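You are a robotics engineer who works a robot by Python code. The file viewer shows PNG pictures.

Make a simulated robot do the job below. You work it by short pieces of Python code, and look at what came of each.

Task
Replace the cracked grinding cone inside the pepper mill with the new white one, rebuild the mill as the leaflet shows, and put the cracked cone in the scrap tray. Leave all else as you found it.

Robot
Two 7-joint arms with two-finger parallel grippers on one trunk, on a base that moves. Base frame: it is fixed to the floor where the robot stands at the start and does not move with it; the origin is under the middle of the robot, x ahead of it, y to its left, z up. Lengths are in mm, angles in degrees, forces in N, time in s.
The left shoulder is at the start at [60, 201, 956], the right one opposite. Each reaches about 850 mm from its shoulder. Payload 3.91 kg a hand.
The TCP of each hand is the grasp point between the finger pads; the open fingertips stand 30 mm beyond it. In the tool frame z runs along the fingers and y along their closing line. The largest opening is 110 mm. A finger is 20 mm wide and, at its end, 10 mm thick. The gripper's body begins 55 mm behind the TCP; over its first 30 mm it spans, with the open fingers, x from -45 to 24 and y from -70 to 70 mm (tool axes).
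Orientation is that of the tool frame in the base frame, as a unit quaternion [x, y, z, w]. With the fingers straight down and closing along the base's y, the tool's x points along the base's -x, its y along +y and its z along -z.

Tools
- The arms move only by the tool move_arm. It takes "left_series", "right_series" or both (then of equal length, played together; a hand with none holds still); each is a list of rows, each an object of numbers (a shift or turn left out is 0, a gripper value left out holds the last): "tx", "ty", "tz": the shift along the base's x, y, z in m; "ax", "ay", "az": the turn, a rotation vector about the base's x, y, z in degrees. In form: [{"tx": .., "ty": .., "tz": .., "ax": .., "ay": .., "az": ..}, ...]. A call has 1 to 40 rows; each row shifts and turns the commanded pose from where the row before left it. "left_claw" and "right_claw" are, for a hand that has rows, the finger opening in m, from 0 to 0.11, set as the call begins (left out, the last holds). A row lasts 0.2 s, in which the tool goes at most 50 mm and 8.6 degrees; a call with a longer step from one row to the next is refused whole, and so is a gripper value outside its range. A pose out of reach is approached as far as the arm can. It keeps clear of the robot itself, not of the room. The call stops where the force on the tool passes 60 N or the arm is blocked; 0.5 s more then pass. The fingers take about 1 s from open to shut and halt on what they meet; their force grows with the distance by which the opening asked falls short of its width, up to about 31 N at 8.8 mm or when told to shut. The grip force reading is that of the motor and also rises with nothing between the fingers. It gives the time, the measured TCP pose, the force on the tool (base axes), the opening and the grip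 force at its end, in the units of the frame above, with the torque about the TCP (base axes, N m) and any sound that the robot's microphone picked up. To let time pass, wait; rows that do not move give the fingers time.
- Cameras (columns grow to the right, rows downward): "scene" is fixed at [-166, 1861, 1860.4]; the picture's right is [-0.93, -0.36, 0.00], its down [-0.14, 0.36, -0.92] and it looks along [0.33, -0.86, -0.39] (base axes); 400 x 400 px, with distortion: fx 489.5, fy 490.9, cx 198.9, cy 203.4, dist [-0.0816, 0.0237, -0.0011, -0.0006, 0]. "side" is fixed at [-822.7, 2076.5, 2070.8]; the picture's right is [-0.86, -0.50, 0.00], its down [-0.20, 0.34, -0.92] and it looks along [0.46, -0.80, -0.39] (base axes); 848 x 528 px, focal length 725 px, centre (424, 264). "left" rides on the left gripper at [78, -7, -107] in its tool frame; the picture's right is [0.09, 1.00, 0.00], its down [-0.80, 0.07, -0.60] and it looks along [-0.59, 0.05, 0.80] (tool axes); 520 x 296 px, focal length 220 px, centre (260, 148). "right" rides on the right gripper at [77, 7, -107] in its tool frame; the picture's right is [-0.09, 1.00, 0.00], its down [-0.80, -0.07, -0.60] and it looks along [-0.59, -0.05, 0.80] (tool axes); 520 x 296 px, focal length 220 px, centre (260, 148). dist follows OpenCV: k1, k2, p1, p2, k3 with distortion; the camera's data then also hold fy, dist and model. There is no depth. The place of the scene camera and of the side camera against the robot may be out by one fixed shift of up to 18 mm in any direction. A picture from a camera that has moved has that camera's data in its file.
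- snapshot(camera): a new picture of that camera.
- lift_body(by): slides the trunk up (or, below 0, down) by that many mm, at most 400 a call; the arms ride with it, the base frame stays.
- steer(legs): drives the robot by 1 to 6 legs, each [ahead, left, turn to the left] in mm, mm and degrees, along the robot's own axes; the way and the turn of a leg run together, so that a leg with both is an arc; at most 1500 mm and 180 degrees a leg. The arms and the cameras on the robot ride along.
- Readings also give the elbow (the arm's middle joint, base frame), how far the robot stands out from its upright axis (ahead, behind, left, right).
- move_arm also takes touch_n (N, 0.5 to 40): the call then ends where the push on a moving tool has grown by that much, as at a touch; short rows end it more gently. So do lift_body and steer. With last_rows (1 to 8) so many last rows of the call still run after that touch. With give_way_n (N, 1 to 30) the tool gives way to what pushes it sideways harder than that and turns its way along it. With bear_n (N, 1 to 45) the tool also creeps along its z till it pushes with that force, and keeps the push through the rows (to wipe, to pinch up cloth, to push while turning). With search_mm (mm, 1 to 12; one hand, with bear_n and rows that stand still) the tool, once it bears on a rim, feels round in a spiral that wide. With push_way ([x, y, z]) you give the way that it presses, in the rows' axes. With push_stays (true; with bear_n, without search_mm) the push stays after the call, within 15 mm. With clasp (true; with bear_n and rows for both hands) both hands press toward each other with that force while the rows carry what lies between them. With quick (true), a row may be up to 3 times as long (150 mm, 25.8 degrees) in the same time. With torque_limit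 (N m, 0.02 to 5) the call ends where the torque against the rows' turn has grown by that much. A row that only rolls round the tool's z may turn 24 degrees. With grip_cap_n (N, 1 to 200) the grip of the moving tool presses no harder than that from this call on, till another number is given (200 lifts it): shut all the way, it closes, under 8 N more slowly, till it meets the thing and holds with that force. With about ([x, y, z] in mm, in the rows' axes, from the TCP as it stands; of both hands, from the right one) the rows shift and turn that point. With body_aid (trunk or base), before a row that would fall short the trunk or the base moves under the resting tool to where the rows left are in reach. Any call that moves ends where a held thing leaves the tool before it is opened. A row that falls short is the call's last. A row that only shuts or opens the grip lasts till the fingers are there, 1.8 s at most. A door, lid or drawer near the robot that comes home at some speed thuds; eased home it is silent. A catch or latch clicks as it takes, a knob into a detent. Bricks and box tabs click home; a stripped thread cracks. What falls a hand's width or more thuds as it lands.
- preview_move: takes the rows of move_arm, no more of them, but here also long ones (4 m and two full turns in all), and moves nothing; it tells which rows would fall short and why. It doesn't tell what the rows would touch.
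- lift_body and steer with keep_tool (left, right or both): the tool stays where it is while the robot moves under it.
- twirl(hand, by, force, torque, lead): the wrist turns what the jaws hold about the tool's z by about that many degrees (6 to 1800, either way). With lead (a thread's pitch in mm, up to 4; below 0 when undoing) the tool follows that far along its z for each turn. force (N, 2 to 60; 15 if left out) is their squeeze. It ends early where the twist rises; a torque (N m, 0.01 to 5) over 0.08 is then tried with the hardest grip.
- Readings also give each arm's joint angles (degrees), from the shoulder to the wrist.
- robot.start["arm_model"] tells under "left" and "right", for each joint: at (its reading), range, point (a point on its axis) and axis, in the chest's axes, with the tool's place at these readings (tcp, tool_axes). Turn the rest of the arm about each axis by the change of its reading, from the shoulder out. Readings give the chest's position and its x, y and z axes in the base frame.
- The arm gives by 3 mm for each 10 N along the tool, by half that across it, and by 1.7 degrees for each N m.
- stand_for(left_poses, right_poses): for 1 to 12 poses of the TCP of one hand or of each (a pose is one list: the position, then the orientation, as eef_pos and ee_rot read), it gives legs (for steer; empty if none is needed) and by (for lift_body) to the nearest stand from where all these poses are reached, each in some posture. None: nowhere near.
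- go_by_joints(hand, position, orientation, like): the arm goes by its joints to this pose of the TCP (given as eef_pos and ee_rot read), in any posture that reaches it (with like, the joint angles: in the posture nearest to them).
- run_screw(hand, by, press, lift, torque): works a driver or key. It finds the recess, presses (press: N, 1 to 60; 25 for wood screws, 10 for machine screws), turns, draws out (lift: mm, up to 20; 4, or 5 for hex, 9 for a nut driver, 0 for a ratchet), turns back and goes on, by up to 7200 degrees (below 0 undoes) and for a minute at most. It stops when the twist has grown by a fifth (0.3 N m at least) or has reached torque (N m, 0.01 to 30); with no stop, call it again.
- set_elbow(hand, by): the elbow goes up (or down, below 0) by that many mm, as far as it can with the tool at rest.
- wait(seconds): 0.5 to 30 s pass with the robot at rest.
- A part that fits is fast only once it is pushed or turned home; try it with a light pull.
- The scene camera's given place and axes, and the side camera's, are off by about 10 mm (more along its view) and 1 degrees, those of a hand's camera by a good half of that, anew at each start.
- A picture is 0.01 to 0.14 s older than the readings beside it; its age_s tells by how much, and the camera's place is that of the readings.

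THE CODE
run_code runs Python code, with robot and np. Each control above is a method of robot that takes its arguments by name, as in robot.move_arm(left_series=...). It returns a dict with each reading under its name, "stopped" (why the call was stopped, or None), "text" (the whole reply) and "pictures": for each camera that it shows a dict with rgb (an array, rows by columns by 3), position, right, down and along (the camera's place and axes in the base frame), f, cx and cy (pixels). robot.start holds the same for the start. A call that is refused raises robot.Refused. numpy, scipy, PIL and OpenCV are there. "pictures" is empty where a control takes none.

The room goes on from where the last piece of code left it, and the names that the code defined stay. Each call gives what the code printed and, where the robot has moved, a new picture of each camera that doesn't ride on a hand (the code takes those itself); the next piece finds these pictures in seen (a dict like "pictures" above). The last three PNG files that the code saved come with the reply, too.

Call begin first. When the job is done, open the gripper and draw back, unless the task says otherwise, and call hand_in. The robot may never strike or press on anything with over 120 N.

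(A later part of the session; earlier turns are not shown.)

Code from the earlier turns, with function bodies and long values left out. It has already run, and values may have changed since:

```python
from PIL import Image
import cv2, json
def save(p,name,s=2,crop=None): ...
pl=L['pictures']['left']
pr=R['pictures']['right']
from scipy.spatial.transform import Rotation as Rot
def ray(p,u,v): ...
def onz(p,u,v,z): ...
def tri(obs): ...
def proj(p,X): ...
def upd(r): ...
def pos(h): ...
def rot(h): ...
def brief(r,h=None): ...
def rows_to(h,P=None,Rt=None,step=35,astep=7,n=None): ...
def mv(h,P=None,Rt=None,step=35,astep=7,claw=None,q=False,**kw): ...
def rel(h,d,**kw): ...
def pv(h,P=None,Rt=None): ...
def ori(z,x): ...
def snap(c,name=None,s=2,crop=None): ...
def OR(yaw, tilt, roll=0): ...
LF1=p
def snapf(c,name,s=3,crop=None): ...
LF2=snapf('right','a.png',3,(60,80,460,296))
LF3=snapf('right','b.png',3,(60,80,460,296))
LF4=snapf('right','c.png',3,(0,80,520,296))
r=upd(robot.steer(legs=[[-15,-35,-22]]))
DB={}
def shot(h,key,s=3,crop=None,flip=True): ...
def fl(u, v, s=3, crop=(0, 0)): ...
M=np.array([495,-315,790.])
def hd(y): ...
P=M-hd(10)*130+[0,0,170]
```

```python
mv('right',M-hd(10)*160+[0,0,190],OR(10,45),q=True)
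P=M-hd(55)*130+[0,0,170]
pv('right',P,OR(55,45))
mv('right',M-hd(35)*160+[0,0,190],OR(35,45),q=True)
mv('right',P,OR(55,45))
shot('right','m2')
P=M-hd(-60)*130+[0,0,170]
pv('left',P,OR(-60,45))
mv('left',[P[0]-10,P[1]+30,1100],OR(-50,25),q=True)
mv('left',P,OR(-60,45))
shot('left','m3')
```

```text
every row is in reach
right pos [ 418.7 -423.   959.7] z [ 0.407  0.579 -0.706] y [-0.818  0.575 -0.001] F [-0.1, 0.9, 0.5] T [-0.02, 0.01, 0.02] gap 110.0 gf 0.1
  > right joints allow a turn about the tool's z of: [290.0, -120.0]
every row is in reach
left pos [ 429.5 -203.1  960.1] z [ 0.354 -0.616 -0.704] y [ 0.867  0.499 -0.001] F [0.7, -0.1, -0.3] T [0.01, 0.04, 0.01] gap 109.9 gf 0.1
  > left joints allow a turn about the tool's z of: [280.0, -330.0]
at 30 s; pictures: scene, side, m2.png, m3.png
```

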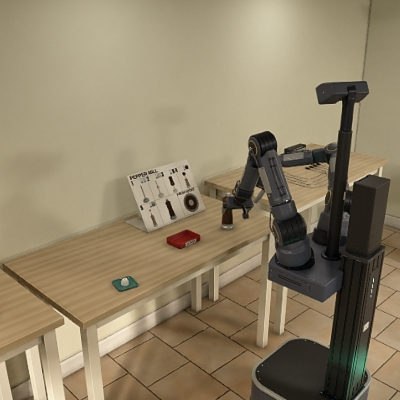

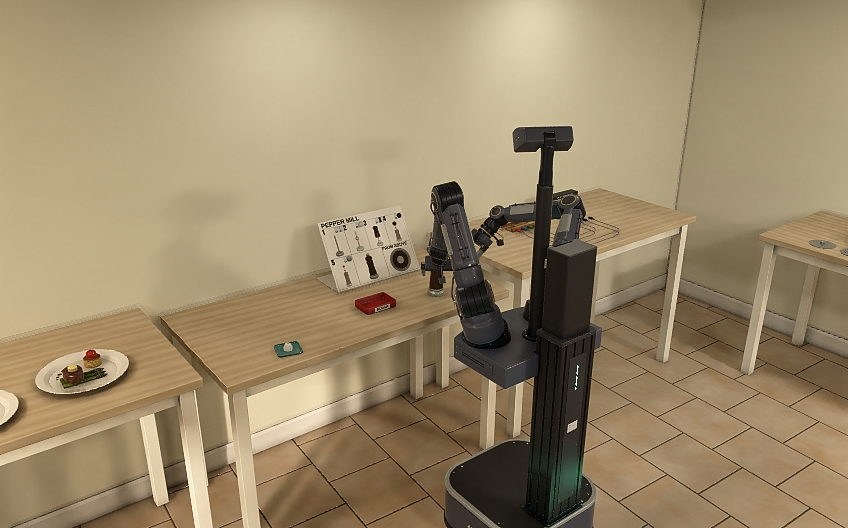

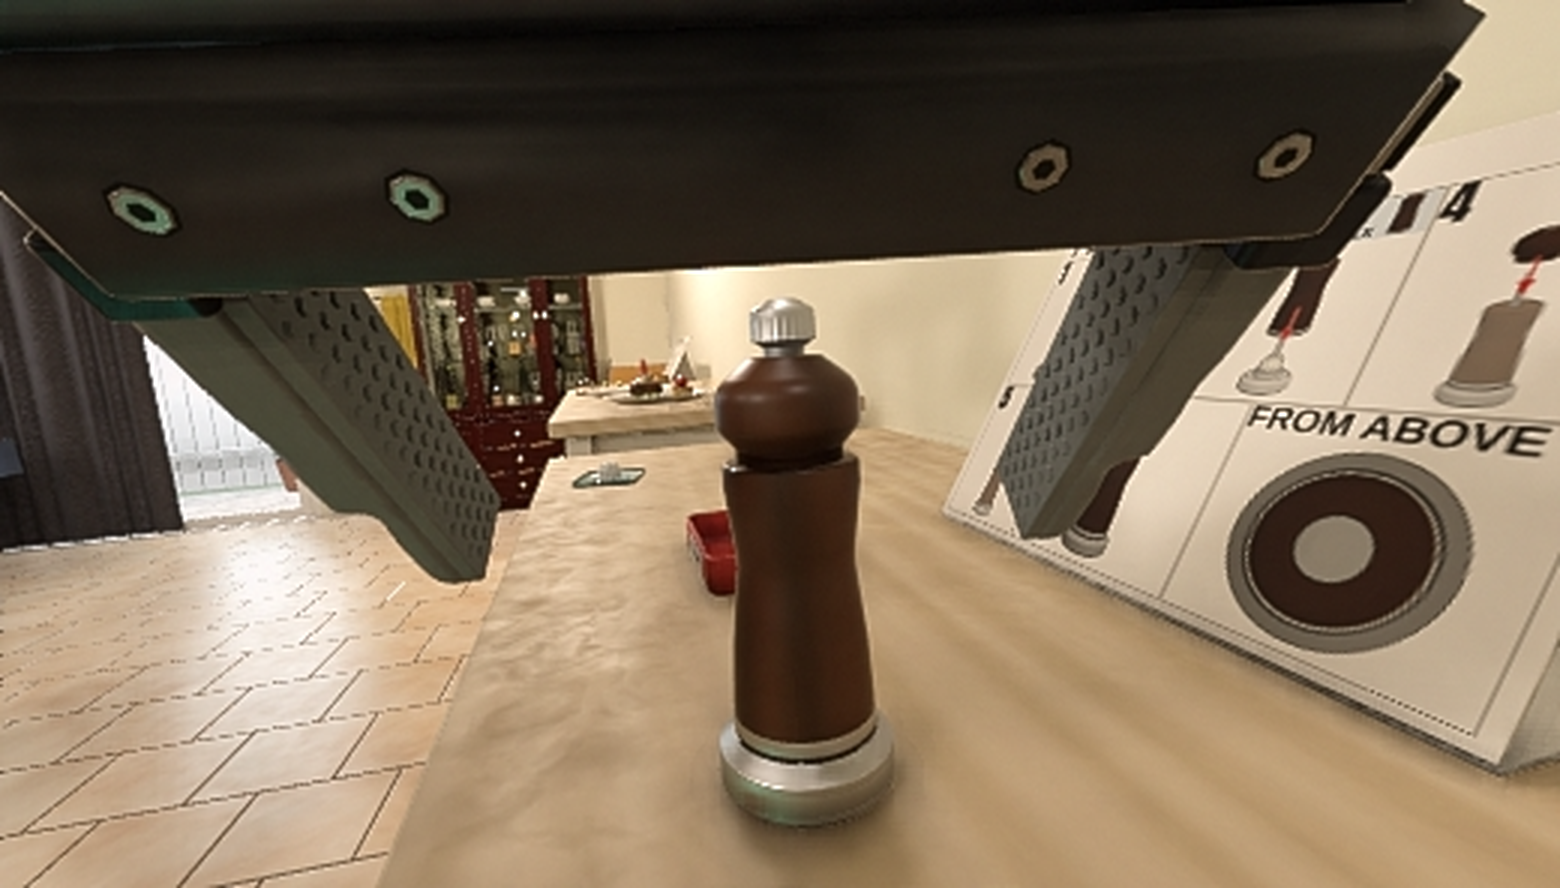

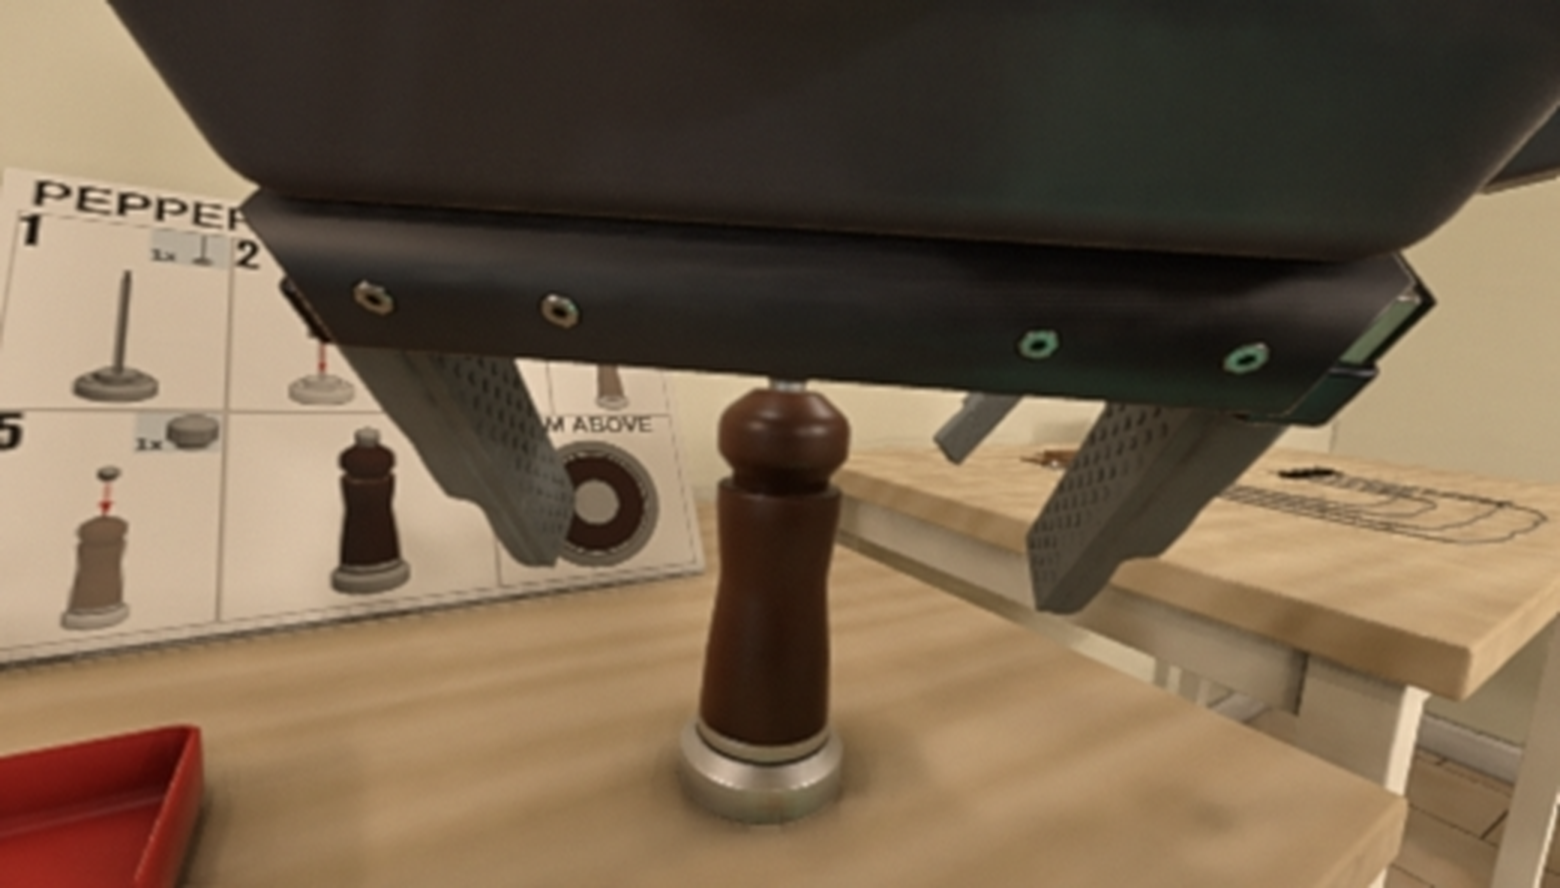

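```python
CAMT={'left':np.array([78,-7,-107.]),'right':np.array([77,7,-107.])}
def look(h,T,yaw,tilt,roll,dist):
    # view direction tilted 'tilt' from straight down toward heading yaw
    R=OR(yaw,tilt,roll)*Rot.from_euler('y',20,degrees=True)
    d=R.apply([-np.sin(np.radians(20)),0,np.cos(np.radians(20))])
    C=np.array(T)-d*dist
    return C-R.apply(CAMT[h]),R
TL=np.array([850,-335,905.])
mv('right',[330,-520,1100],OR(10,20),q=True)
mv('left',[430,-150,1120],OR(-40,25),q=True)
views=[(-60,50,0,330),(-50,50,50,320),(-40,35,0,330),(-22,45,-50,320),(-30,40,-95,320),(-22,50,0,300),(-30,45,70,320),(0,45,0,330)]
for v in views:
    P,R=look('left',TL,*v); print(v,P.round(),R.apply([0,0,1]).round(2),(P+R.apply(CAMT['left'])).round()); pv('left',P,R)
```

```text
(-60, 50, 0, 330) [ 790. -217. 1063.] [ 0.25 -0.43 -0.87] [ 724. -116. 1117.]
left hand would fall short: row 8, 9 (row 8: joint 4 at its end (1 is at the shoulder); short by 17.0 mm and 1.0 degrees; no clear posture reaches the last pose from here; it does with the base 200.0 mm ahead and 0.0 to the left; with body_aid the robot looks for a place from which the rows are in reach)
(-50, 50, 50, 320) [ 749. -251. 1051.] [ 0.57 -0.27 -0.77] [ 692. -147. 1111.]
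every row is in reach
(-40, 35, 0, 330) [ 788. -274. 1092.] [ 0.2  -0.17 -0.97] [ 705. -213. 1175.]
left hand would fall short: row 7, 8, 9 (row 7: joint 4 at its end (1 is at the shoulder); short by 37.0 mm and 1.0 degrees; no clear posture reaches the last pose from here; it does with the base 200.0 mm ahead and 0.0 to the left; with body_aid the robot looks for a place from which the rows are in reach)
(-22, 45, -50, 320) [ 748. -259. 1054.] [ 0.37 -0.43 -0.82] [ 640. -250. 1131.]
left hand would fall short: row 8 (row 8: joint 4 at its end (1 is at the shoulder); short by 6.0 mm and 1.0 degrees; the last pose is in reach with the trunk moved by 50.0 mm; with body_aid the robot looks for a place from which the rows are in reach)
(-30, 40, -95, 320) [ 754. -238. 1046.] [ 0.37 -0.61 -0.7 ] [ 672. -232. 1150.]
every row is in reach
(-22, 50, 0, 300) [ 752. -288. 1044.] [ 0.46 -0.19 -0.87] [ 637. -249. 1098.]
left hand would fall short: row 8 (row 8: joint 4 at its end (1 is at the shoulder); short by 39.0 mm and 2.0 degrees; no clear posture reaches the last pose from here; it does with the base 100.0 mm ahead and 0.0 to the left; it does with the tool turned by [-11.0, -28.0, 0.0] degrees about the base axes; with body_aid the robot looks for a place from which the rows are in reach)
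(-30, 45, 70, 320) [ 728. -301. 1055.] [ 0.66 -0.01 -0.75] [ 654. -222. 1131.]
left hand would fall short: row 8 (row 8: joint 4 at its end (1 is at the shoulder); short by 12.0 mm and 2.0 degrees; the last pose is in reach with the trunk moved by 50.0 mm; with body_aid the robot looks for a place from which the rows are in reach)
(0, 45, 0, 330) [ 733. -328. 1074.] [ 0.42  0.   -0.91] [ 617. -335. 1138.]
left hand would fall short: row 7, 8 (row 7: joint 4 at its end (1 is at the shoulder); short by 37.0 mm and 4.0 degrees; no clear posture reaches the last pose from here; it does with the base 200.0 mm ahead and 0.0 to the left; with body_aid the robot looks for a place from which the rows are in reach)
at 35 s; pictures: scene, side
```

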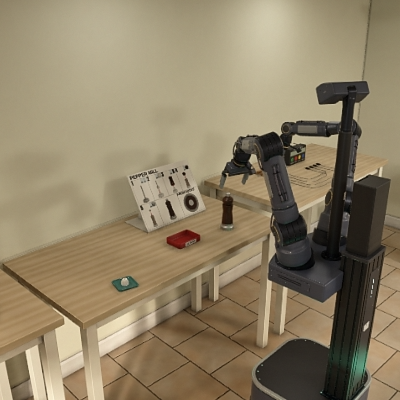

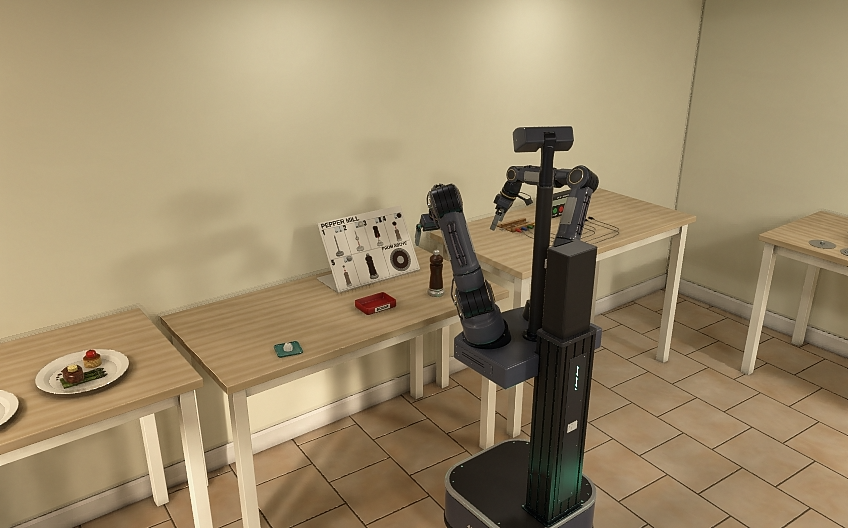

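```python
TL2=np.array([860,-290,905.])
def pvok(h,P,R):
    return 'every row is in reach' in robot.preview_move(**{h+'_series':rows_to(h,P,R,45,8)})['text']
views=[(-60,62,0,350),(-50,55,50,350),(-30,55,85,350),(-40,48,0,400),(-22,55,-50,350),(-35,45,-95,340),(-50,60,-45,330),(-22,62,0,340),(-5,58,20,370)]
CAL=[]
for i,v in enumerate(views):
    P,R=look('left',TL2,*v); ok=pvok('left',P,R); print(v,P.round(),ok)
    if ok:
        mv('left',P,R,q=True); upd(robot.wait(seconds=0.5)); CAL.append(shot('left','cl%d'%i,1))
ims=[p['rgb'][::-1,::-1] for p in CAL]
while len(ims)%3: ims.append(ims[0]*0)
save(np.vstack([np.hstack(ims[i:i+3]) for i in range(0,len(ims),3)]),'all.png',1)
```

```text
(-60, 62, 0, 350) [ 776. -131. 1042.] True
(-50, 55, 50, 350) [ 735. -178. 1056.] True
(-30, 55, 85, 350) [ 689. -233. 1041.] True
(-40, 48, 0, 400) [ 728. -170. 1115.] True
(-22, 55, -50, 350) [ 713. -195. 1048.] True
(-35, 45, -95, 340) [ 751. -170. 1048.] True
(-50, 60, -45, 330) [ 778. -144. 1025.] True
(-22, 62, 0, 340) [ 704. -220. 1037.] True
(-5, 58, 20, 370) [ 674. -280. 1065.] True
at 58 s; pictures: scene, side, cl7.png, cl8.png, all.png
```

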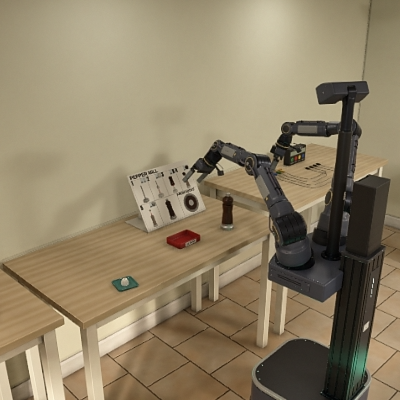

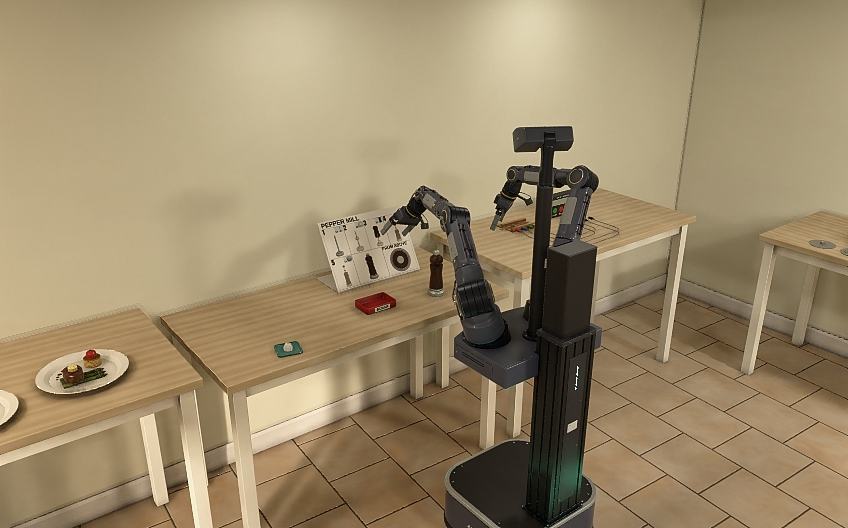

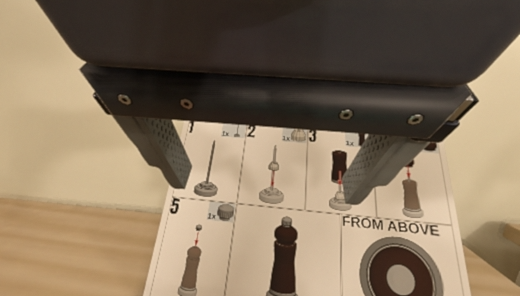

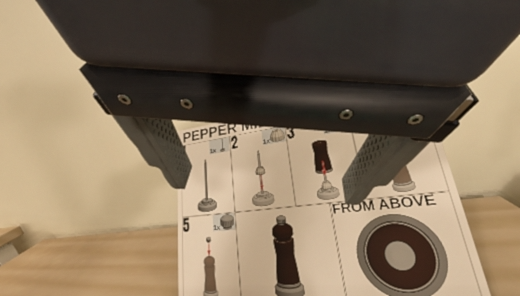

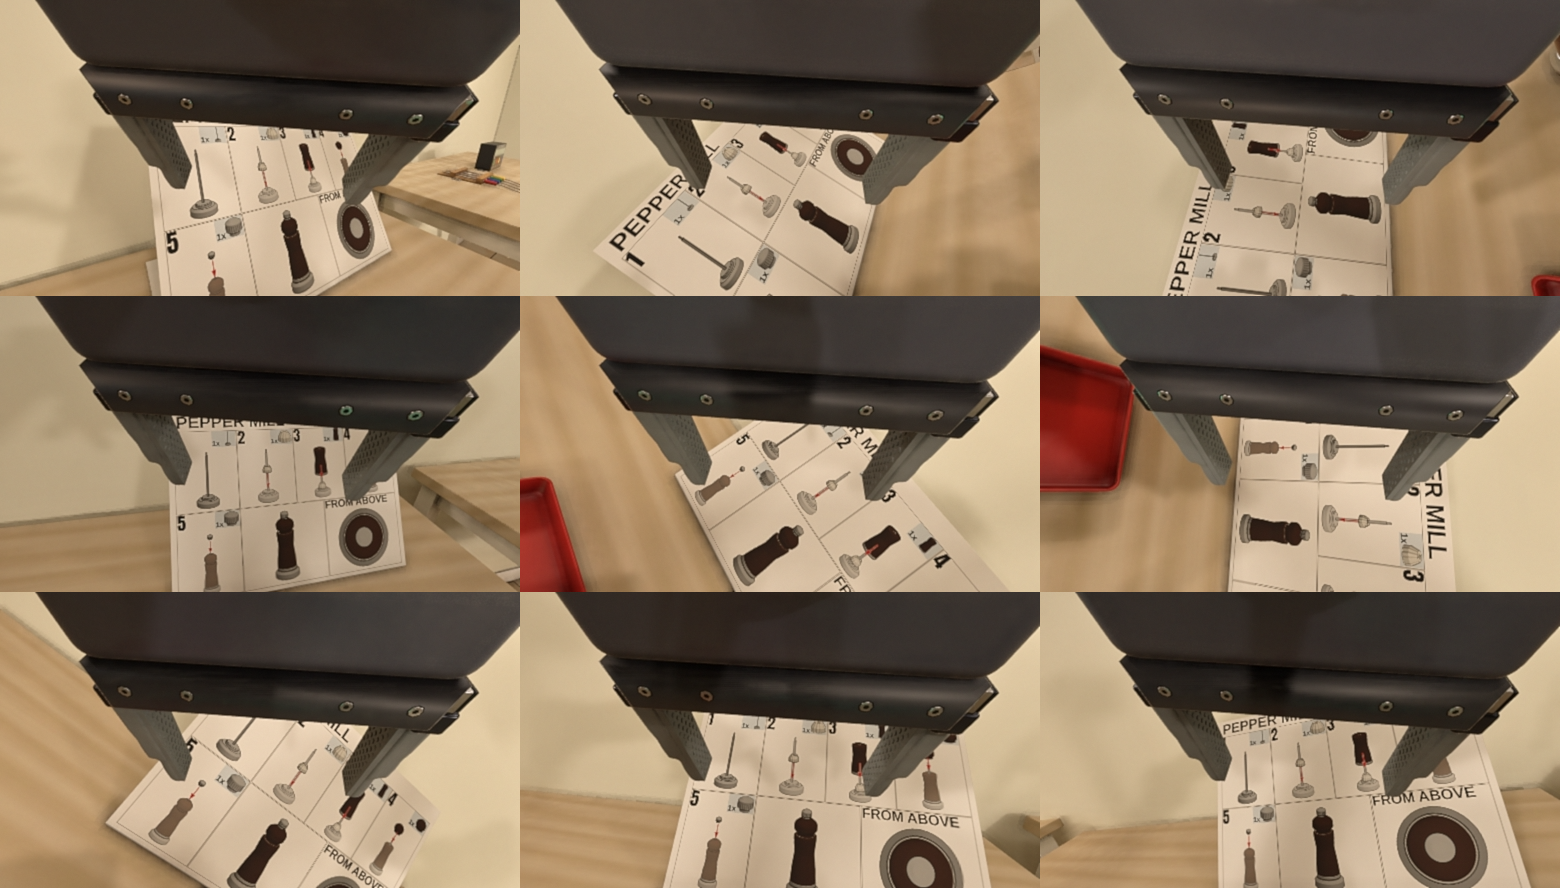

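```python
mv('left',[600,-100,1120],OR(-30,25),q=True)
mv('left',[480,80,1100],OR(-30,20),q=True)
mv('right',[450,-450,1130],OR(10,25),q=True)
TL3=np.array([835,-370,905.])
views=[(20,62,0,350),(10,55,-50,350),(-10,55,-85,350),(0,48,0,400),(-22,55,50,350),(-10,45,95,340),(10,60,45,330),(-22,62,0,340),(-40,58,-20,370)]
CAR=[]
for i,v in enumerate(views):
    P,R=look('right',TL3,*v); ok=pvok('right',P,R); print(v,P.round(),ok)
    if ok:
        mv('right',P,R,q=True); upd(robot.wait(seconds=0.5)); CAR.append(shot('right','cr%d'%i,1))
ims=[p['rgb'][::-1,::-1] for p in CAR]
while len(ims)%3: ims.append(ims[0]*0)
save(np.vstack([np.hstack(ims[i:i+3]) for i in range(0,len(ims),3)]),'all.png',1)
mv('right',[600,-400,1130],OR(-10,25),q=True)
mv('right',[350,-500,1100],OR(10,20),q=True)
```

```text
(20, 62, 0, 350) [ 668. -438. 1041.] True
(10, 55, -50, 350) [ 667. -376. 1056.] True
(-10, 55, -85, 350) [ 667. -305. 1041.] True
(0, 48, 0, 400) [ 656. -377. 1114.] False
(-22, 55, 50, 350) [ 663. -335. 1047.] True
(-10, 45, 95, 340) [ 673. -377. 1049.] True
(10, 60, 45, 330) [ 677. -429. 1024.] True
(-22, 62, 0, 340) [ 673. -312. 1037.] True
(-40, 58, -20, 370) [ 695. -245. 1064.] False
at 88 s; pictures: scene, side, cr6.png, cr7.png, all.png
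```

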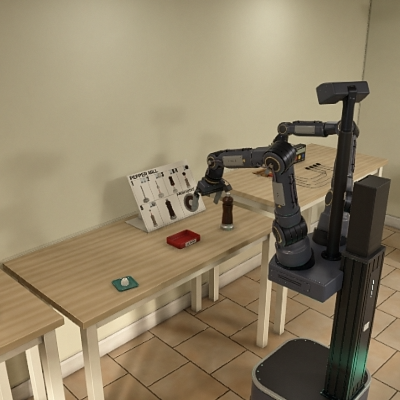

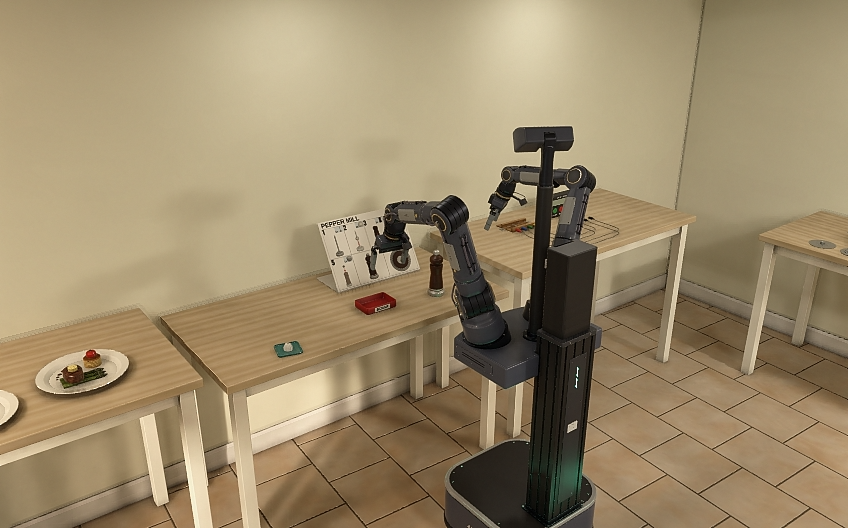

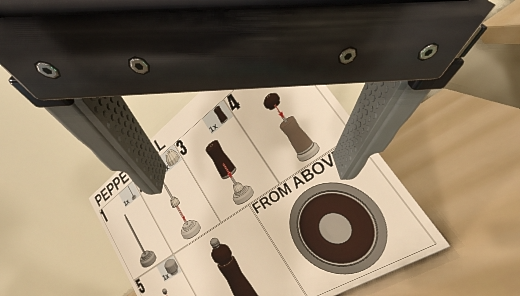

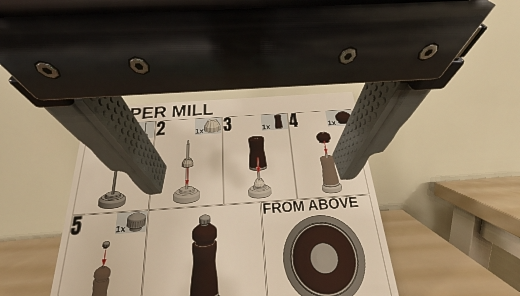

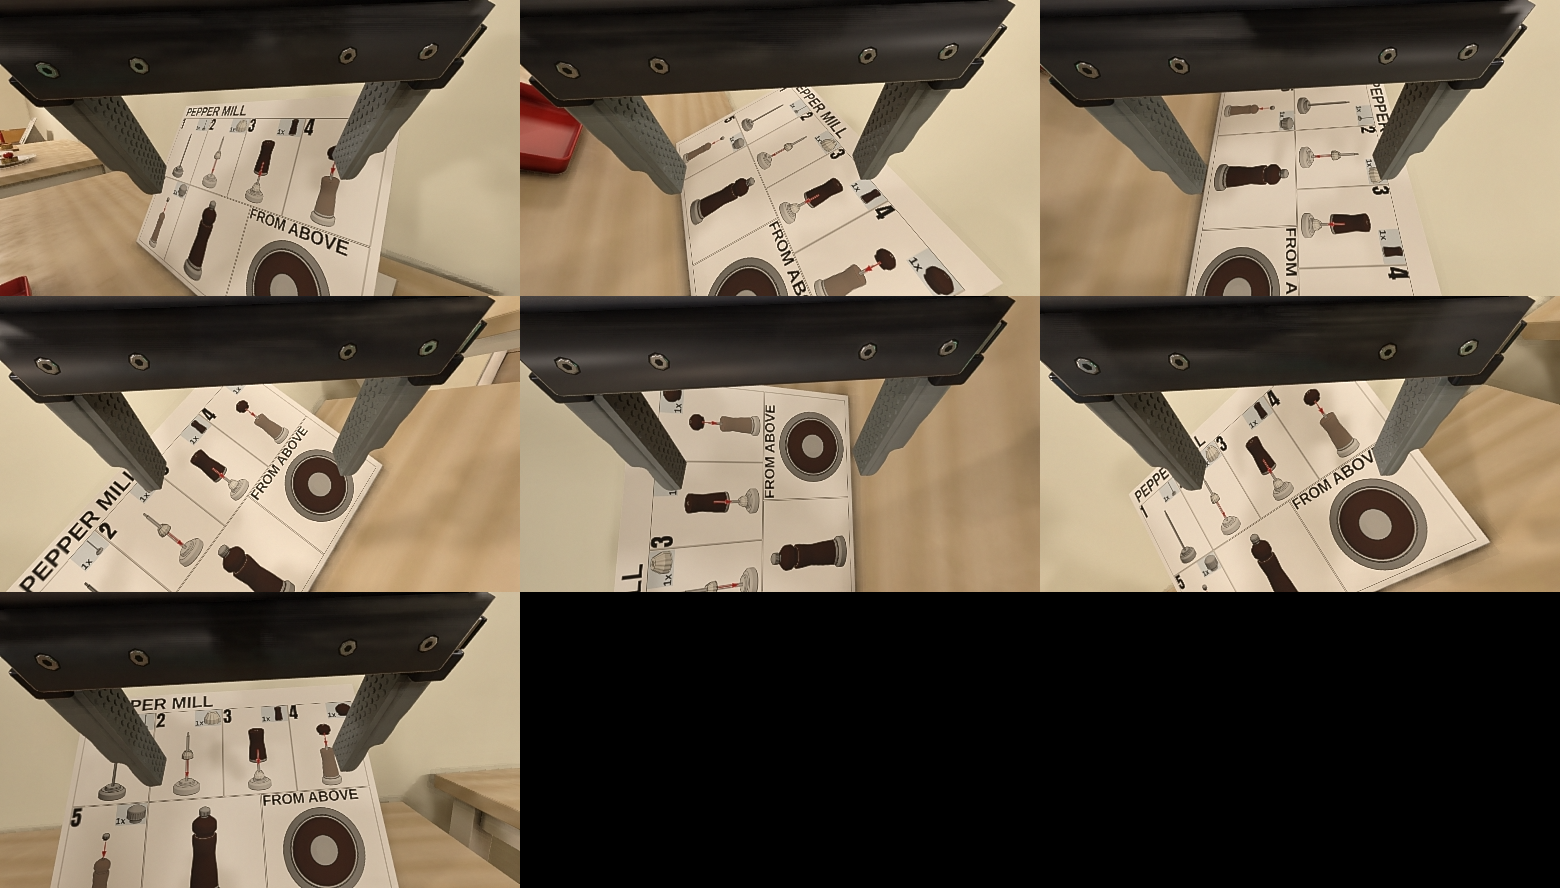

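```python
from scipy.optimize import least_squares
for p in (LF1,LF2,LF3,LF4): p['h']='right'
ALL=CAL+CAR+[LF1,LF2,LF3,LF4,DB['m1'],DB['m2'],DB['m3']]
COR={'left':np.zeros(7),'right':np.zeros(7)}
def cc(p,c=None):
    c=COR[p['h']] if c is None else c
    A=np.stack([p['right'],p['down'],p['along']],1)
    u,_,vt=np.linalg.svd(A);A=u@vt
    B=A@Rot.from_rotvec(np.radians(c[3:6])).as_matrix()
    q=dict(p);q.update(position=np.array(p['position'])+A@c[:3],right=B[:,0],down=B[:,1],along=B[:,2],f=p['f']+c[6]);return q
# masks in flipped px
def mkmask(h):
    m=np.full((296,520),255,np.uint8)
    if h=='right': poly=[(0,0),(520,0),(500,60),(435,92),(385,155),(350,184),(335,182),(329,152),(360,86),(126,100),(170,166),(166,197),(145,198),(105,173),(40,110),(0,90)]
    else: poly=[(20,0),(520,0),(520,60),(462,130),(430,145),(390,190),(355,208),(342,205),(339,177),(365,137),(176,123),(195,165),(188,192),(170,190),(145,168),(108,116),(80,80)]
    cv2.fillPoly(m,[np.array(poly,np.int32)],0); m=cv2.erode(m,np.ones((5,5),np.uint8))
    return m[::-1,::-1].copy()
MASK={h:mkmask(h) for h in ('left','right')}
def plane(x):
    R=Rot.from_euler('z',-22+x[0],degrees=True)*Rot.from_euler('y',34+x[1],degrees=True)
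    n=R.apply([-1,0,0]); return np.array([852,-340,905.])+n*x[2],R.apply([0,-1,0]),R.apply([0,0,-1]),n
W,H=480,340
def rect(p,x):
    o,e1,e2,n=plane(x); q=cc(p)
    uu,vv=np.meshgrid(np.arange(W)-W/2,np.arange(H)-H/2)
    X=o+uu[...,None]*e1+vv[...,None]*e2
    uv=proj(q,X.reshape(-1,3)).reshape(H,W,2).astype(np.float32)-0.5
    g=cv2.remap(cv2.cvtColor(p['rgb'],cv2.COLOR_RGB2GRAY),uv[...,0],uv[...,1],cv2.INTER_CUBIC)
    m=cv2.remap(MASK[p['h']],uv[...,0],uv[...,1],cv2.INTER_NEAREST)
    m[(abs(uu)>205)|(abs(vv)>140)]=0
    return g,m,uv+0.5
def backp(q,uv,x):
    o,e1,e2,n=plane(x)
    d=q['along']+((uv[:,0:1]-q['cx'])/q['f'])*q['right']+((uv[:,1:2]-q['cy'])/q['f'])*q['down']
    t=((o-q['position'])@n)/(d@n); X=q['position']+d*t[:,None]-o
    return np.stack([X@e1,X@e2],1)
def samp(uv,pts): return cv2.remap(uv,pts[:,0:1].astype(np.float32),pts[:,1:2].astype(np.float32),cv2.INTER_LINEAR)[:,0]
px=np.zeros(3)
RE=[rect(p,px) for p in ALL]
sift=cv2.SIFT_create(); KP=[sift.detectAndCompute(g,cv2.erode(m,np.ones((7,7),np.uint8))) for g,m,_ in RE]
MT=[]
for i in range(len(ALL)):
  for j in range(i):
    if KP[i][1] is None or KP[j][1] is None or len(KP[j][0])<3: continue
    ms=[a for a,b in cv2.BFMatcher().knnMatch(KP[i][1],KP[j][1],k=2) if a.distance<0.7*b.distance]
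    if len(ms)<10: continue
    A=np.array([KP[i][0][a.queryIdx].pt for a in ms]);B=np.array([KP[j][0][a.trainIdx].pt for a in ms])
    Hh,inl=cv2.findHomography(A,B,cv2.RANSAC,1.5)
    if inl is None or inl.sum()<10: continue
    k=inl[:,0]>0; MT.append((i,j,samp(RE[i][2],A[k]),samp(RE[j][2],B[k])))
print(len(MT),sum(len(m[2]) for m in MT))
def res(x):
    cs={'left':x[3:10],'right':x[10:17]}; Q=[cc(p,cs[p['h']]) for p in ALL]
    r=[((backp(Q[i],a,x[:3])-backp(Q[j],b,x[:3]))/np.sqrt(len(a)/10)).ravel() for i,j,a,b in MT]
    return np.concatenate(r+[x[[9,16]]*PRI])
for PRI in (0.01,100):
    s=least_squares(res,np.zeros(17),loss='soft_l1',f_scale=0.5); print(s.x[:3].round(2),s.x[3:10].round(2),s.x[10:].round(2),np.sqrt(np.mean(s.fun**2)),np.sqrt(np.mean(res(np.zeros(17))**2)))
```

```text
232 10368
[-1.59 -4.   21.  ] [ 4.38  6.78 -5.34 -0.4  -0.02 -0.65  0.89] [-5.12 -2.12 11.08  0.08  0.12 -0.45  2.07] 4.899067913481269 9.166245396170858
[-1.49 -4.01 21.01] [ 4.42  6.61 -3.96 -0.42 -0.03 -0.65  0.  ] [-5.39 -2.14 13.87  0.08  0.17 -0.45  0.  ] 4.900764003932898 9.166245396170858
at 88 s; pictures: none, as the robot has not moved
```

```python
x0=s.x.copy()
for it in range(2):
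    COR['left']=x0[3:10].copy();COR['right']=x0[10:17].copy();px=x0[:3]
    RE=[rect(p,px) for p in ALL]
    def nrm(g,m):
        g=cv2.GaussianBlur(g.astype(np.float32),(0,0),1.3); 
        return g-cv2.GaussianBlur(g,(0,0),5)
    NG=[nrm(g,m) for g,m,_ in RE]
    MT=[]
    pts=cv2.goodFeaturesToTrack(np.nanmedian(np.stack([np.where(m>0,g,np.nan) for g,(_,m,_) in zip(NG,RE)]),0).astype(np.float32).clip(-200,200).__array__() if False else np.nan_to_num(np.nanmedian(np.stack([np.where(m>0,g,np.nan) for g,(_,m,_) in zip(NG,RE)]),0)).astype(np.float32),70,0.03,16,blockSize=9)[:,0].astype(int)
    TM=np.nan_to_num(np.nanmedian(np.stack([np.where(m>0,g,np.nan) for g,(_,m,_) in zip(NG,RE)]),0)).astype(np.float32)
    OBS=[]
    for i,(g,m,uv) in enumerate(RE):
        for k,(u,v) in enumerate(pts):
            w=12;s_=4
            if min(u,v)<20 or u>W-20 or v>H-20 or m[v-w-s_:v+w+s_+1,u-w-s_:u+w+s_+1].min()==0: continue
            c=cv2.matchTemplate(NG[i][v-w-s_:v+w+s_+1,u-w-s_:u+w+s_+1],TM[v-w:v+w+1,u-w:u+w+1],cv2.TM_CCOEFF_NORMED)
            a,b=np.unravel_index(c.argmax(),c.shape)
            if c[a,b]<0.85 or a in(0,2*s_) or b in (0,2*s_): continue
            dv=a-s_+0.5*(c[a-1,b]-c[a+1,b])/(c[a-1,b]-2*c[a,b]+c[a+1,b]); du=b-s_+0.5*(c[a,b-1]-c[a,b+1])/(c[a,b-1]-2*c[a,b]+c[a,b+1])
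            OBS.append((i,k,*samp(uv,np.array([[u+du,v+dv]]))[0]))
    OBS=np.array(OBS);ii=OBS[:,0].astype(int);kk=OBS[:,1].astype(int)
    def res2(x):
        cs={'left':x[3:10],'right':x[10:17]}; Y=np.zeros((len(OBS),2))
        for i,p in enumerate(ALL):
            if (ii==i).any(): Y[ii==i]=backp(cc(p,cs[p['h']]),OBS[ii==i,2:],x[:3])
        mu=np.zeros((len(pts),2));np.add.at(mu,kk,Y);mu/=np.maximum(np.bincount(kk,minlength=len(pts)),1)[:,None]
        return np.concatenate([(Y-mu[kk]).ravel(),x[[9,16]]*PRI])
    for PRI in (0.01,100):
        s=least_squares(res2,x0,loss='soft_l1',f_scale=0.5); print(len(OBS),s.x[:3].round(2),s.x[3:10].round(2),s.x[10:].round(2),np.sqrt(np.mean(s.fun**2)))
    x0=s.x.copy()
COR['left']=x0[3:10].copy();COR['right']=x0[10:17].copy()
e=s.fun[:-2].reshape(-1,2)
print([(i,e[ii==i].mean(0).round(1).tolist()) for i in range(len(ALL)) if (ii==i).any()])
RE=[rect(p,x0[:3]) for p in ALL]
save(np.nan_to_num(np.nanmean(np.stack([np.where(m>0,g,np.nan) for g,m,_ in RE]),0)).astype(np.uint8),'leaf.png',3)
```

```text
code13:11: RuntimeWarning: All-NaN slice encountered
  pts=cv2.goodFeaturesToTrack(np.nanmedian(np.stack([np.where(m>0,g,np.nan) for g,(_,m,_) in zip(NG,RE)]),0).astype(np.float32).clip(-200,200).__array__() if False else np.nan_to_num(np.nanmedian(np.stack([np.where(m>0,g,np.nan) for g,(_,m,_) in zip(NG,RE)]),0)).astype(np.float32),70,0.03,16,blockSize=9)[:,0].astype(int)
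code13:12: RuntimeWarning: All-NaN slice encountered
  TM=np.nan_to_num(np.nanmedian(np.stack([np.where(m>0,g,np.nan) for g,(_,m,_) in zip(NG,RE)]),0)).astype(np.float32)
619 [-1.62 -3.93 21.11] [ 4.9   6.61 -0.05 -0.42 -0.15 -0.59 -2.56] [-5.2  -1.66 10.69  0.14  0.09 -0.38  2.02] 0.7999718322794327
619 [-1.51 -3.93 21.19] [ 4.47  6.86 -4.31 -0.4  -0.08 -0.59 -0.  ] [-5.26 -1.54 13.1   0.15  0.09 -0.38  0.  ] 0.8109284690643632
624 [-1.65 -3.92 21.13] [ 4.99  6.66 -0.32 -0.42 -0.16 -0.6  -2.46] [-5.14 -1.71 10.68  0.13  0.08 -0.39  2.01] 0.8009924913437604
624 [-1.53 -3.92 21.22] [ 4.57  6.93 -4.42 -0.39 -0.09 -0.6  -0.  ] [-5.21 -1.59 13.05  0.14  0.08 -0.38  0.  ] 0.8122527148831876
[(0, [-0.0, -0.8]), (1, [1.2, 1.4]), (2, [-2.1, 0.1]), (3, [0.0, -0.8]), (4, [0.8, -0.4]), (5, [0.0, -0.4]), (6, [-0.1, 0.2]), (7, [-1.1, -0.3]), (8, [-1.1, 0.6]), (9, [-0.3, 0.2]), (10, [0.6, 0.8]), (11, [0.1, 0.2]), (12, [-0.9, -0.2]), (13, [0.1, 1.5]), (14, [0.1, -0.3]), (15, [-0.6, 1.5]), (16, [1.1, -0.8]), (17, [0.2, -0.2]), (18, [0.4, -1.3]), (19, [1.3, -0.2]), (20, [0.0, -1.3]), (21, [1.6, 0.5]), (22, [0.1, 0.0])]
code13:37: RuntimeWarning: Mean of empty slice
  save(np.nan_to_num(np.nanmean(np.stack([np.where(m>0,g,np.nan) for g,m,_ in RE]),0)).astype(np.uint8),'leaf.png',3)
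at 88 s; pictures: leaf.png
```

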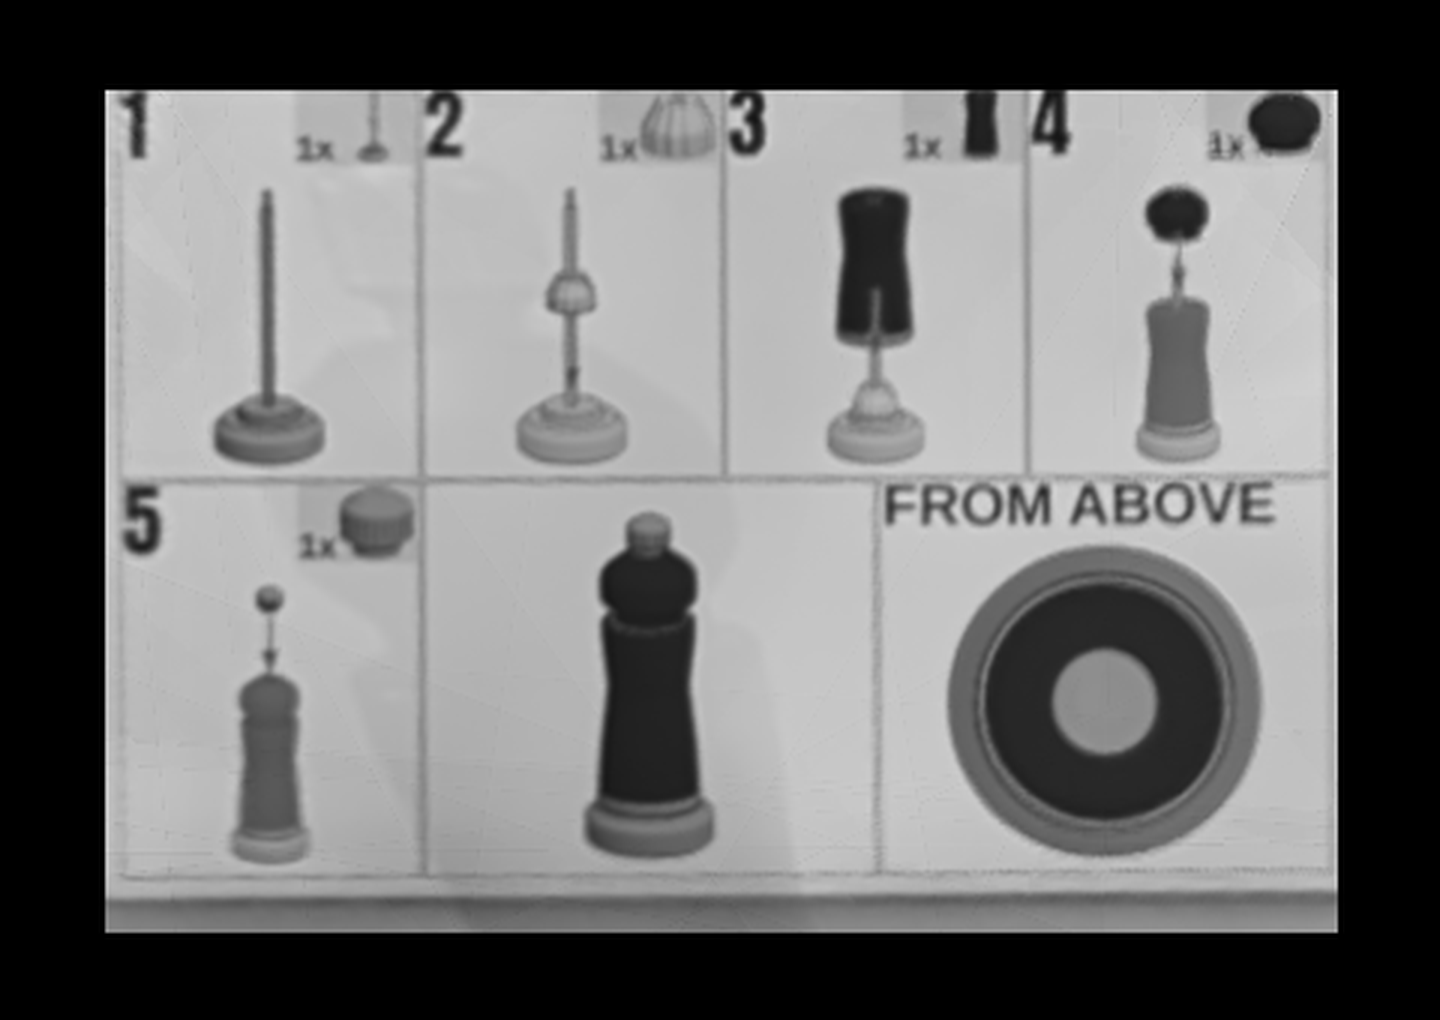

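```python
def nominal(h):
    ps=[p for p in ALL if p['h']==h and 'R' in p]
    d={k:np.mean([p['R'].inv().apply(p[k]) for p in ps],0) for k in ('right','down','along')}
    d['position']=np.mean([p['R'].inv().apply(p['position']-p['tcp']) for p in ps],0)
    print(h,d,np.std([p['R'].inv().apply(p['position']-p['tcp']) for p in ps],0),ps[0]['f'])
    d.update(f=ps[0]['f'],cx=260,cy=148,h=h);return d
NOM={h:nominal(h) for h in ('left','right')}
SC={'right':np.array([fl(*a) for a in [(141,211),(417,197),(1044,167),(1286,154)]]),'left':np.array([fl(*a) for a in [(373,297),(560,311),(1038,344),(1247,357)]])}
for k in range(4): print(tri([(cc(NOM[h]),*SC[h][k]) for h in SC]))
def res3(x):
    r=[res2(x[:17])/np.sqrt(25)]
    X=np.array([[x[17],y,x[18]] for y in (x[19],x[20],-x[20],-x[19])])
    for h,c in (('left',x[3:10]),('right',x[10:17])):
        r.append(((proj(cc(NOM[h],c),X)-SC[h])/0.4).ravel())
    return np.concatenate(r)
for PRI in (0.01,100):
    s=least_squares(res3,np.r_[x0,24,-63,45,25]); print(s.x[:3].round(2),s.x[3:10].round(2),s.x[10:17].round(2),s.x[17:].round(2),s.fun[-16:].round(1), (s.fun**2).sum())
    print(np.sqrt(np.diag(np.linalg.inv(s.jac.T@s.jac))).round(2))
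```

```text
left {'right': array([8.88193076e-02, 9.96010059e-01, 1.58064148e-04]), 'down': array([-0.80129289,  0.07155258, -0.59399672]), 'along': array([-0.59164883,  0.05261316,  0.80449872]), 'position': array([  77.52870443,   -6.80288771, -106.78378802])} [1.06488469 0.658626   1.01121532] 220.1
right {'right': array([-8.81025185e-02,  9.96107826e-01, -2.28247920e-04]), 'down': array([-0.80063096, -0.07095916, -0.59494895]), 'along': array([-0.59267012, -0.0522051 ,  0.80374625]), 'position': array([  77.74573214,    7.29923645, -107.28056217])} [0.47031772 0.91912781 0.83435963] 220.1
(array([ 21.1,  49.2, -64. ]), [0.2, 0.2])
(array([ 22.2,  26.8, -64.9]), [0.2, 0.2])
(array([ 22.4, -24.6, -65.3]), [0.0, 0.0])
(array([ 21.8, -46.2, -65.1]), [0.0, 0.0])
[-1.29 -3.79 21.27] [ 3.13  7.32 -6.87 -0.34  0.09 -0.43  1.9 ] [-6.22 -1.62 11.25  0.13  0.23 -0.17  1.28] [ 20.83 -64.74  49.09  26.9 ] [-0.1 -0.3  0.1  0.6 -0.1  0.5  0.1 -0.7 -0.1  0.2  0.  -0.2  0.3  0.5
 -0.3 -0.4] 35.30733596585665
[ 0.34  0.37  0.65  0.93  2.4   5.67  0.36  0.17  0.09  3.72  0.28  1.14
  2.94  0.16  0.08  0.08  1.98 11.21  7.55 10.53  5.77]
[-1.23 -3.82 21.29] [ 3.25  6.82 -3.88 -0.41  0.07 -0.43  0.  ] [-6.16 -1.56 13.    0.15  0.23 -0.17  0.  ] [ 22.67 -65.32  46.51  25.48] [-0.1 -0.3  0.1  0.6 -0.1  0.5  0.1 -0.7 -0.1  0.2 -0.  -0.2  0.2  0.4
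 -0.2 -0.5] 35.82705181067657
[0.32 0.37 0.65 0.33 1.22 1.36 0.18 0.09 0.08 0.05 0.17 1.12 1.31 0.16
 0.07 0.08 0.05 3.52 2.84 3.08 1.69]
at 88 s; pictures: none, as the robot has not moved
```

```python
COR['left']=s.x[3:10].copy();COR['right']=s.x[10:17].copy()
m1,m2,m3=[cc(DB[k]) for k in ('m1','m2','m3')]
print('knob',tri([(m1,*fl(766,322)),(m2,*fl(783,322))]))
print('head',tri([(m1,*fl(770,402)),(m2,*fl(788,403)),(m3,*fl(784,434))]))
print('bodytop',tri([(m1,*fl(773.5,458)),(m2,*fl(791,464)),(m3,*fl(779,486))]))
print('base',tri([(m1,*fl(790,745)),(m2,*fl(807,757)),(m3,*fl(762,760))]))
def onaxisplane(p,u,v,A):
    o,d=ray(p,u,v); n=np.array([A[0]-o[0],A[1]-o[1],0]);n/=np.linalg.norm(n)
    X=o+d*((np.r_[A[:2],0]-o)@n)/(d@n); l=np.array([-n[1],n[0],0])
    return round(float((X-np.r_[A[:2],0])@l),1),round(float(X[2]),1)
def side(p,A,name,z0=770,z1=1030,w=60,s=5):
    # picture resampled on the vertical plane through axis A, facing the camera
    o=p['position'];n=np.array([A[0]-o[0],A[1]-o[1],0]);n/=np.linalg.norm(n);l=np.array([n[1],-n[0],0])
    uu,zz=np.meshgrid(np.arange(-w*s,w*s)/s,z1-np.arange((z1-z0)*s)/s)
    X=np.r_[A[:2],0]+uu[...,None]*l+zz[...,None]*np.array([0,0,1])
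    uv=proj(p,X.reshape(-1,3)).reshape(*uu.shape,2).astype(np.float32)-0.5
    im=cv2.remap(p['rgb'],uv[...,0],uv[...,1],cv2.INTER_CUBIC)
    for z in range(int(np.ceil(z0/10)*10),int(z1),10):
        y=int((z1-z)*s);cv2.line(im,(0,y),(25,y),(0,0,255),1);cv2.line(im,(w*s-3,y),(w*s+3,y),(0,255,0),1);cv2.putText(im,str(z),(27,y+4),0,0.4,(0,0,255),1)
    for u in range(-w+10,w,10): cv2.line(im,((u+w)*s,0),((u+w)*s,12),(0,0,255),1)
    if name: Image.fromarray(im).save(name)
    return im
A=tri([(m1,*fl(770,402)),(m2,*fl(788,403)),(m3,*fl(784,434))])[0]
Image.fromarray(np.hstack([side(p,A,None,760,1020,55,4) for p in (m1,m2,m3)])).save('side.png')
print([p['position'] for p in (m1,m2,m3)])
```

```text
knob (array([ 509.9, -319.9,  985.2]), [1.3, 1.3])
head (array([ 509.4, -320.2,  954.2]), [1.0, 1.3, 0.4])
bodytop (array([ 509.6, -320.2,  931.1]), [1.3, 2.2, 0.9])
base (array([ 508.4, -320.7,  805.5]), [1.3, 1.4, 0.3])
[array([ 249.32708001, -356.45159832,  978.36486228]), array([ 349.71301201, -519.72748023,  975.85224939]), array([359.82641192, -88.9831432 , 988.8939842 ])]
at 88 s; pictures: side.png
```

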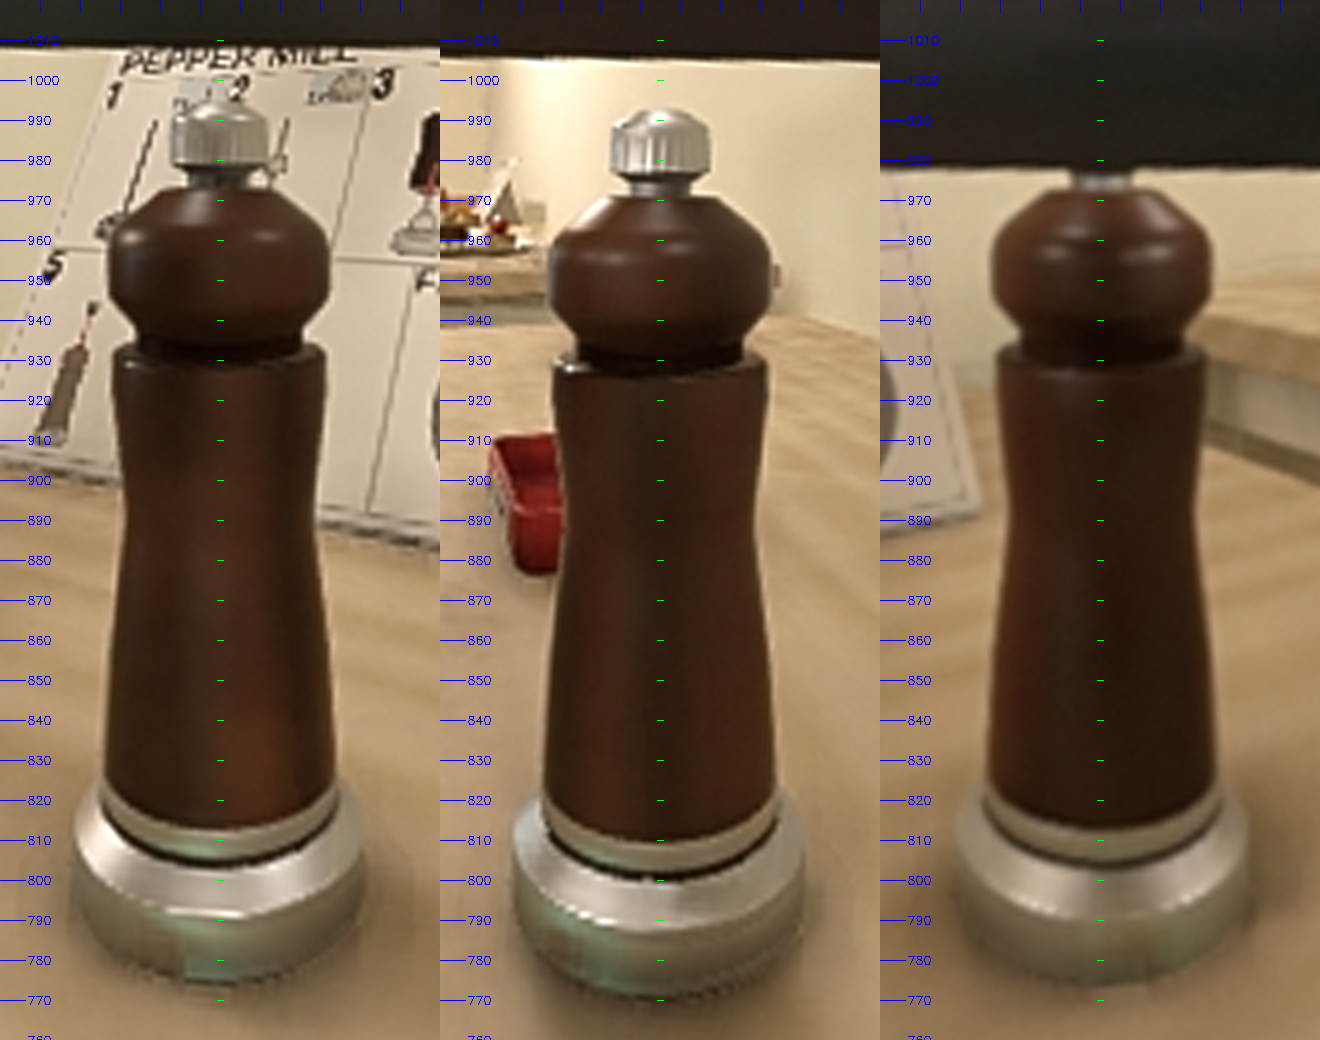

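```python
A=np.array([509.3,-320.3,0])
CN=np.array([727,370,812.])
P,R=look('left',CN,10,50,0,230); print(P,pvok('left',P,R))
mv('left',[600,300,1050],OR(10,25),q=True)
mv('left',P,R)
c1=cc(shot('left','c1'))
P,R=look('left',CN,-35,45,0,230); print(P,pvok('left',P,R))
mv('left',P,R)
c2=cc(shot('left','c2'))
```

```text
[671.48192649 367.31865201 906.17643202] True
left pos [671.7 368.8 902.1] z [ 0.494  0.093 -0.865] y [-0.178  0.984  0.004] F [0.3, -1.0, 0.0] T [0.01, 0.01, 0.0] gap 109.9 gf 0.2
  > left joints allow a turn about the tool's z of: [190.0, -230.0]
[692.74228699 402.53293101 910.62385088] True
left pos [691.  402.4 912.2] z [ 0.342 -0.253 -0.905] y [ 0.573  0.819 -0.012] F [0.2, 0.9, -0.7] T [0.05, 0.0, 0.0] gap 109.9 gf 0.2
  > left joints allow a turn about the tool's z of: [110.0, -260.0]
at 94 s; pictures: scene, side, c1.png, c2.png
```

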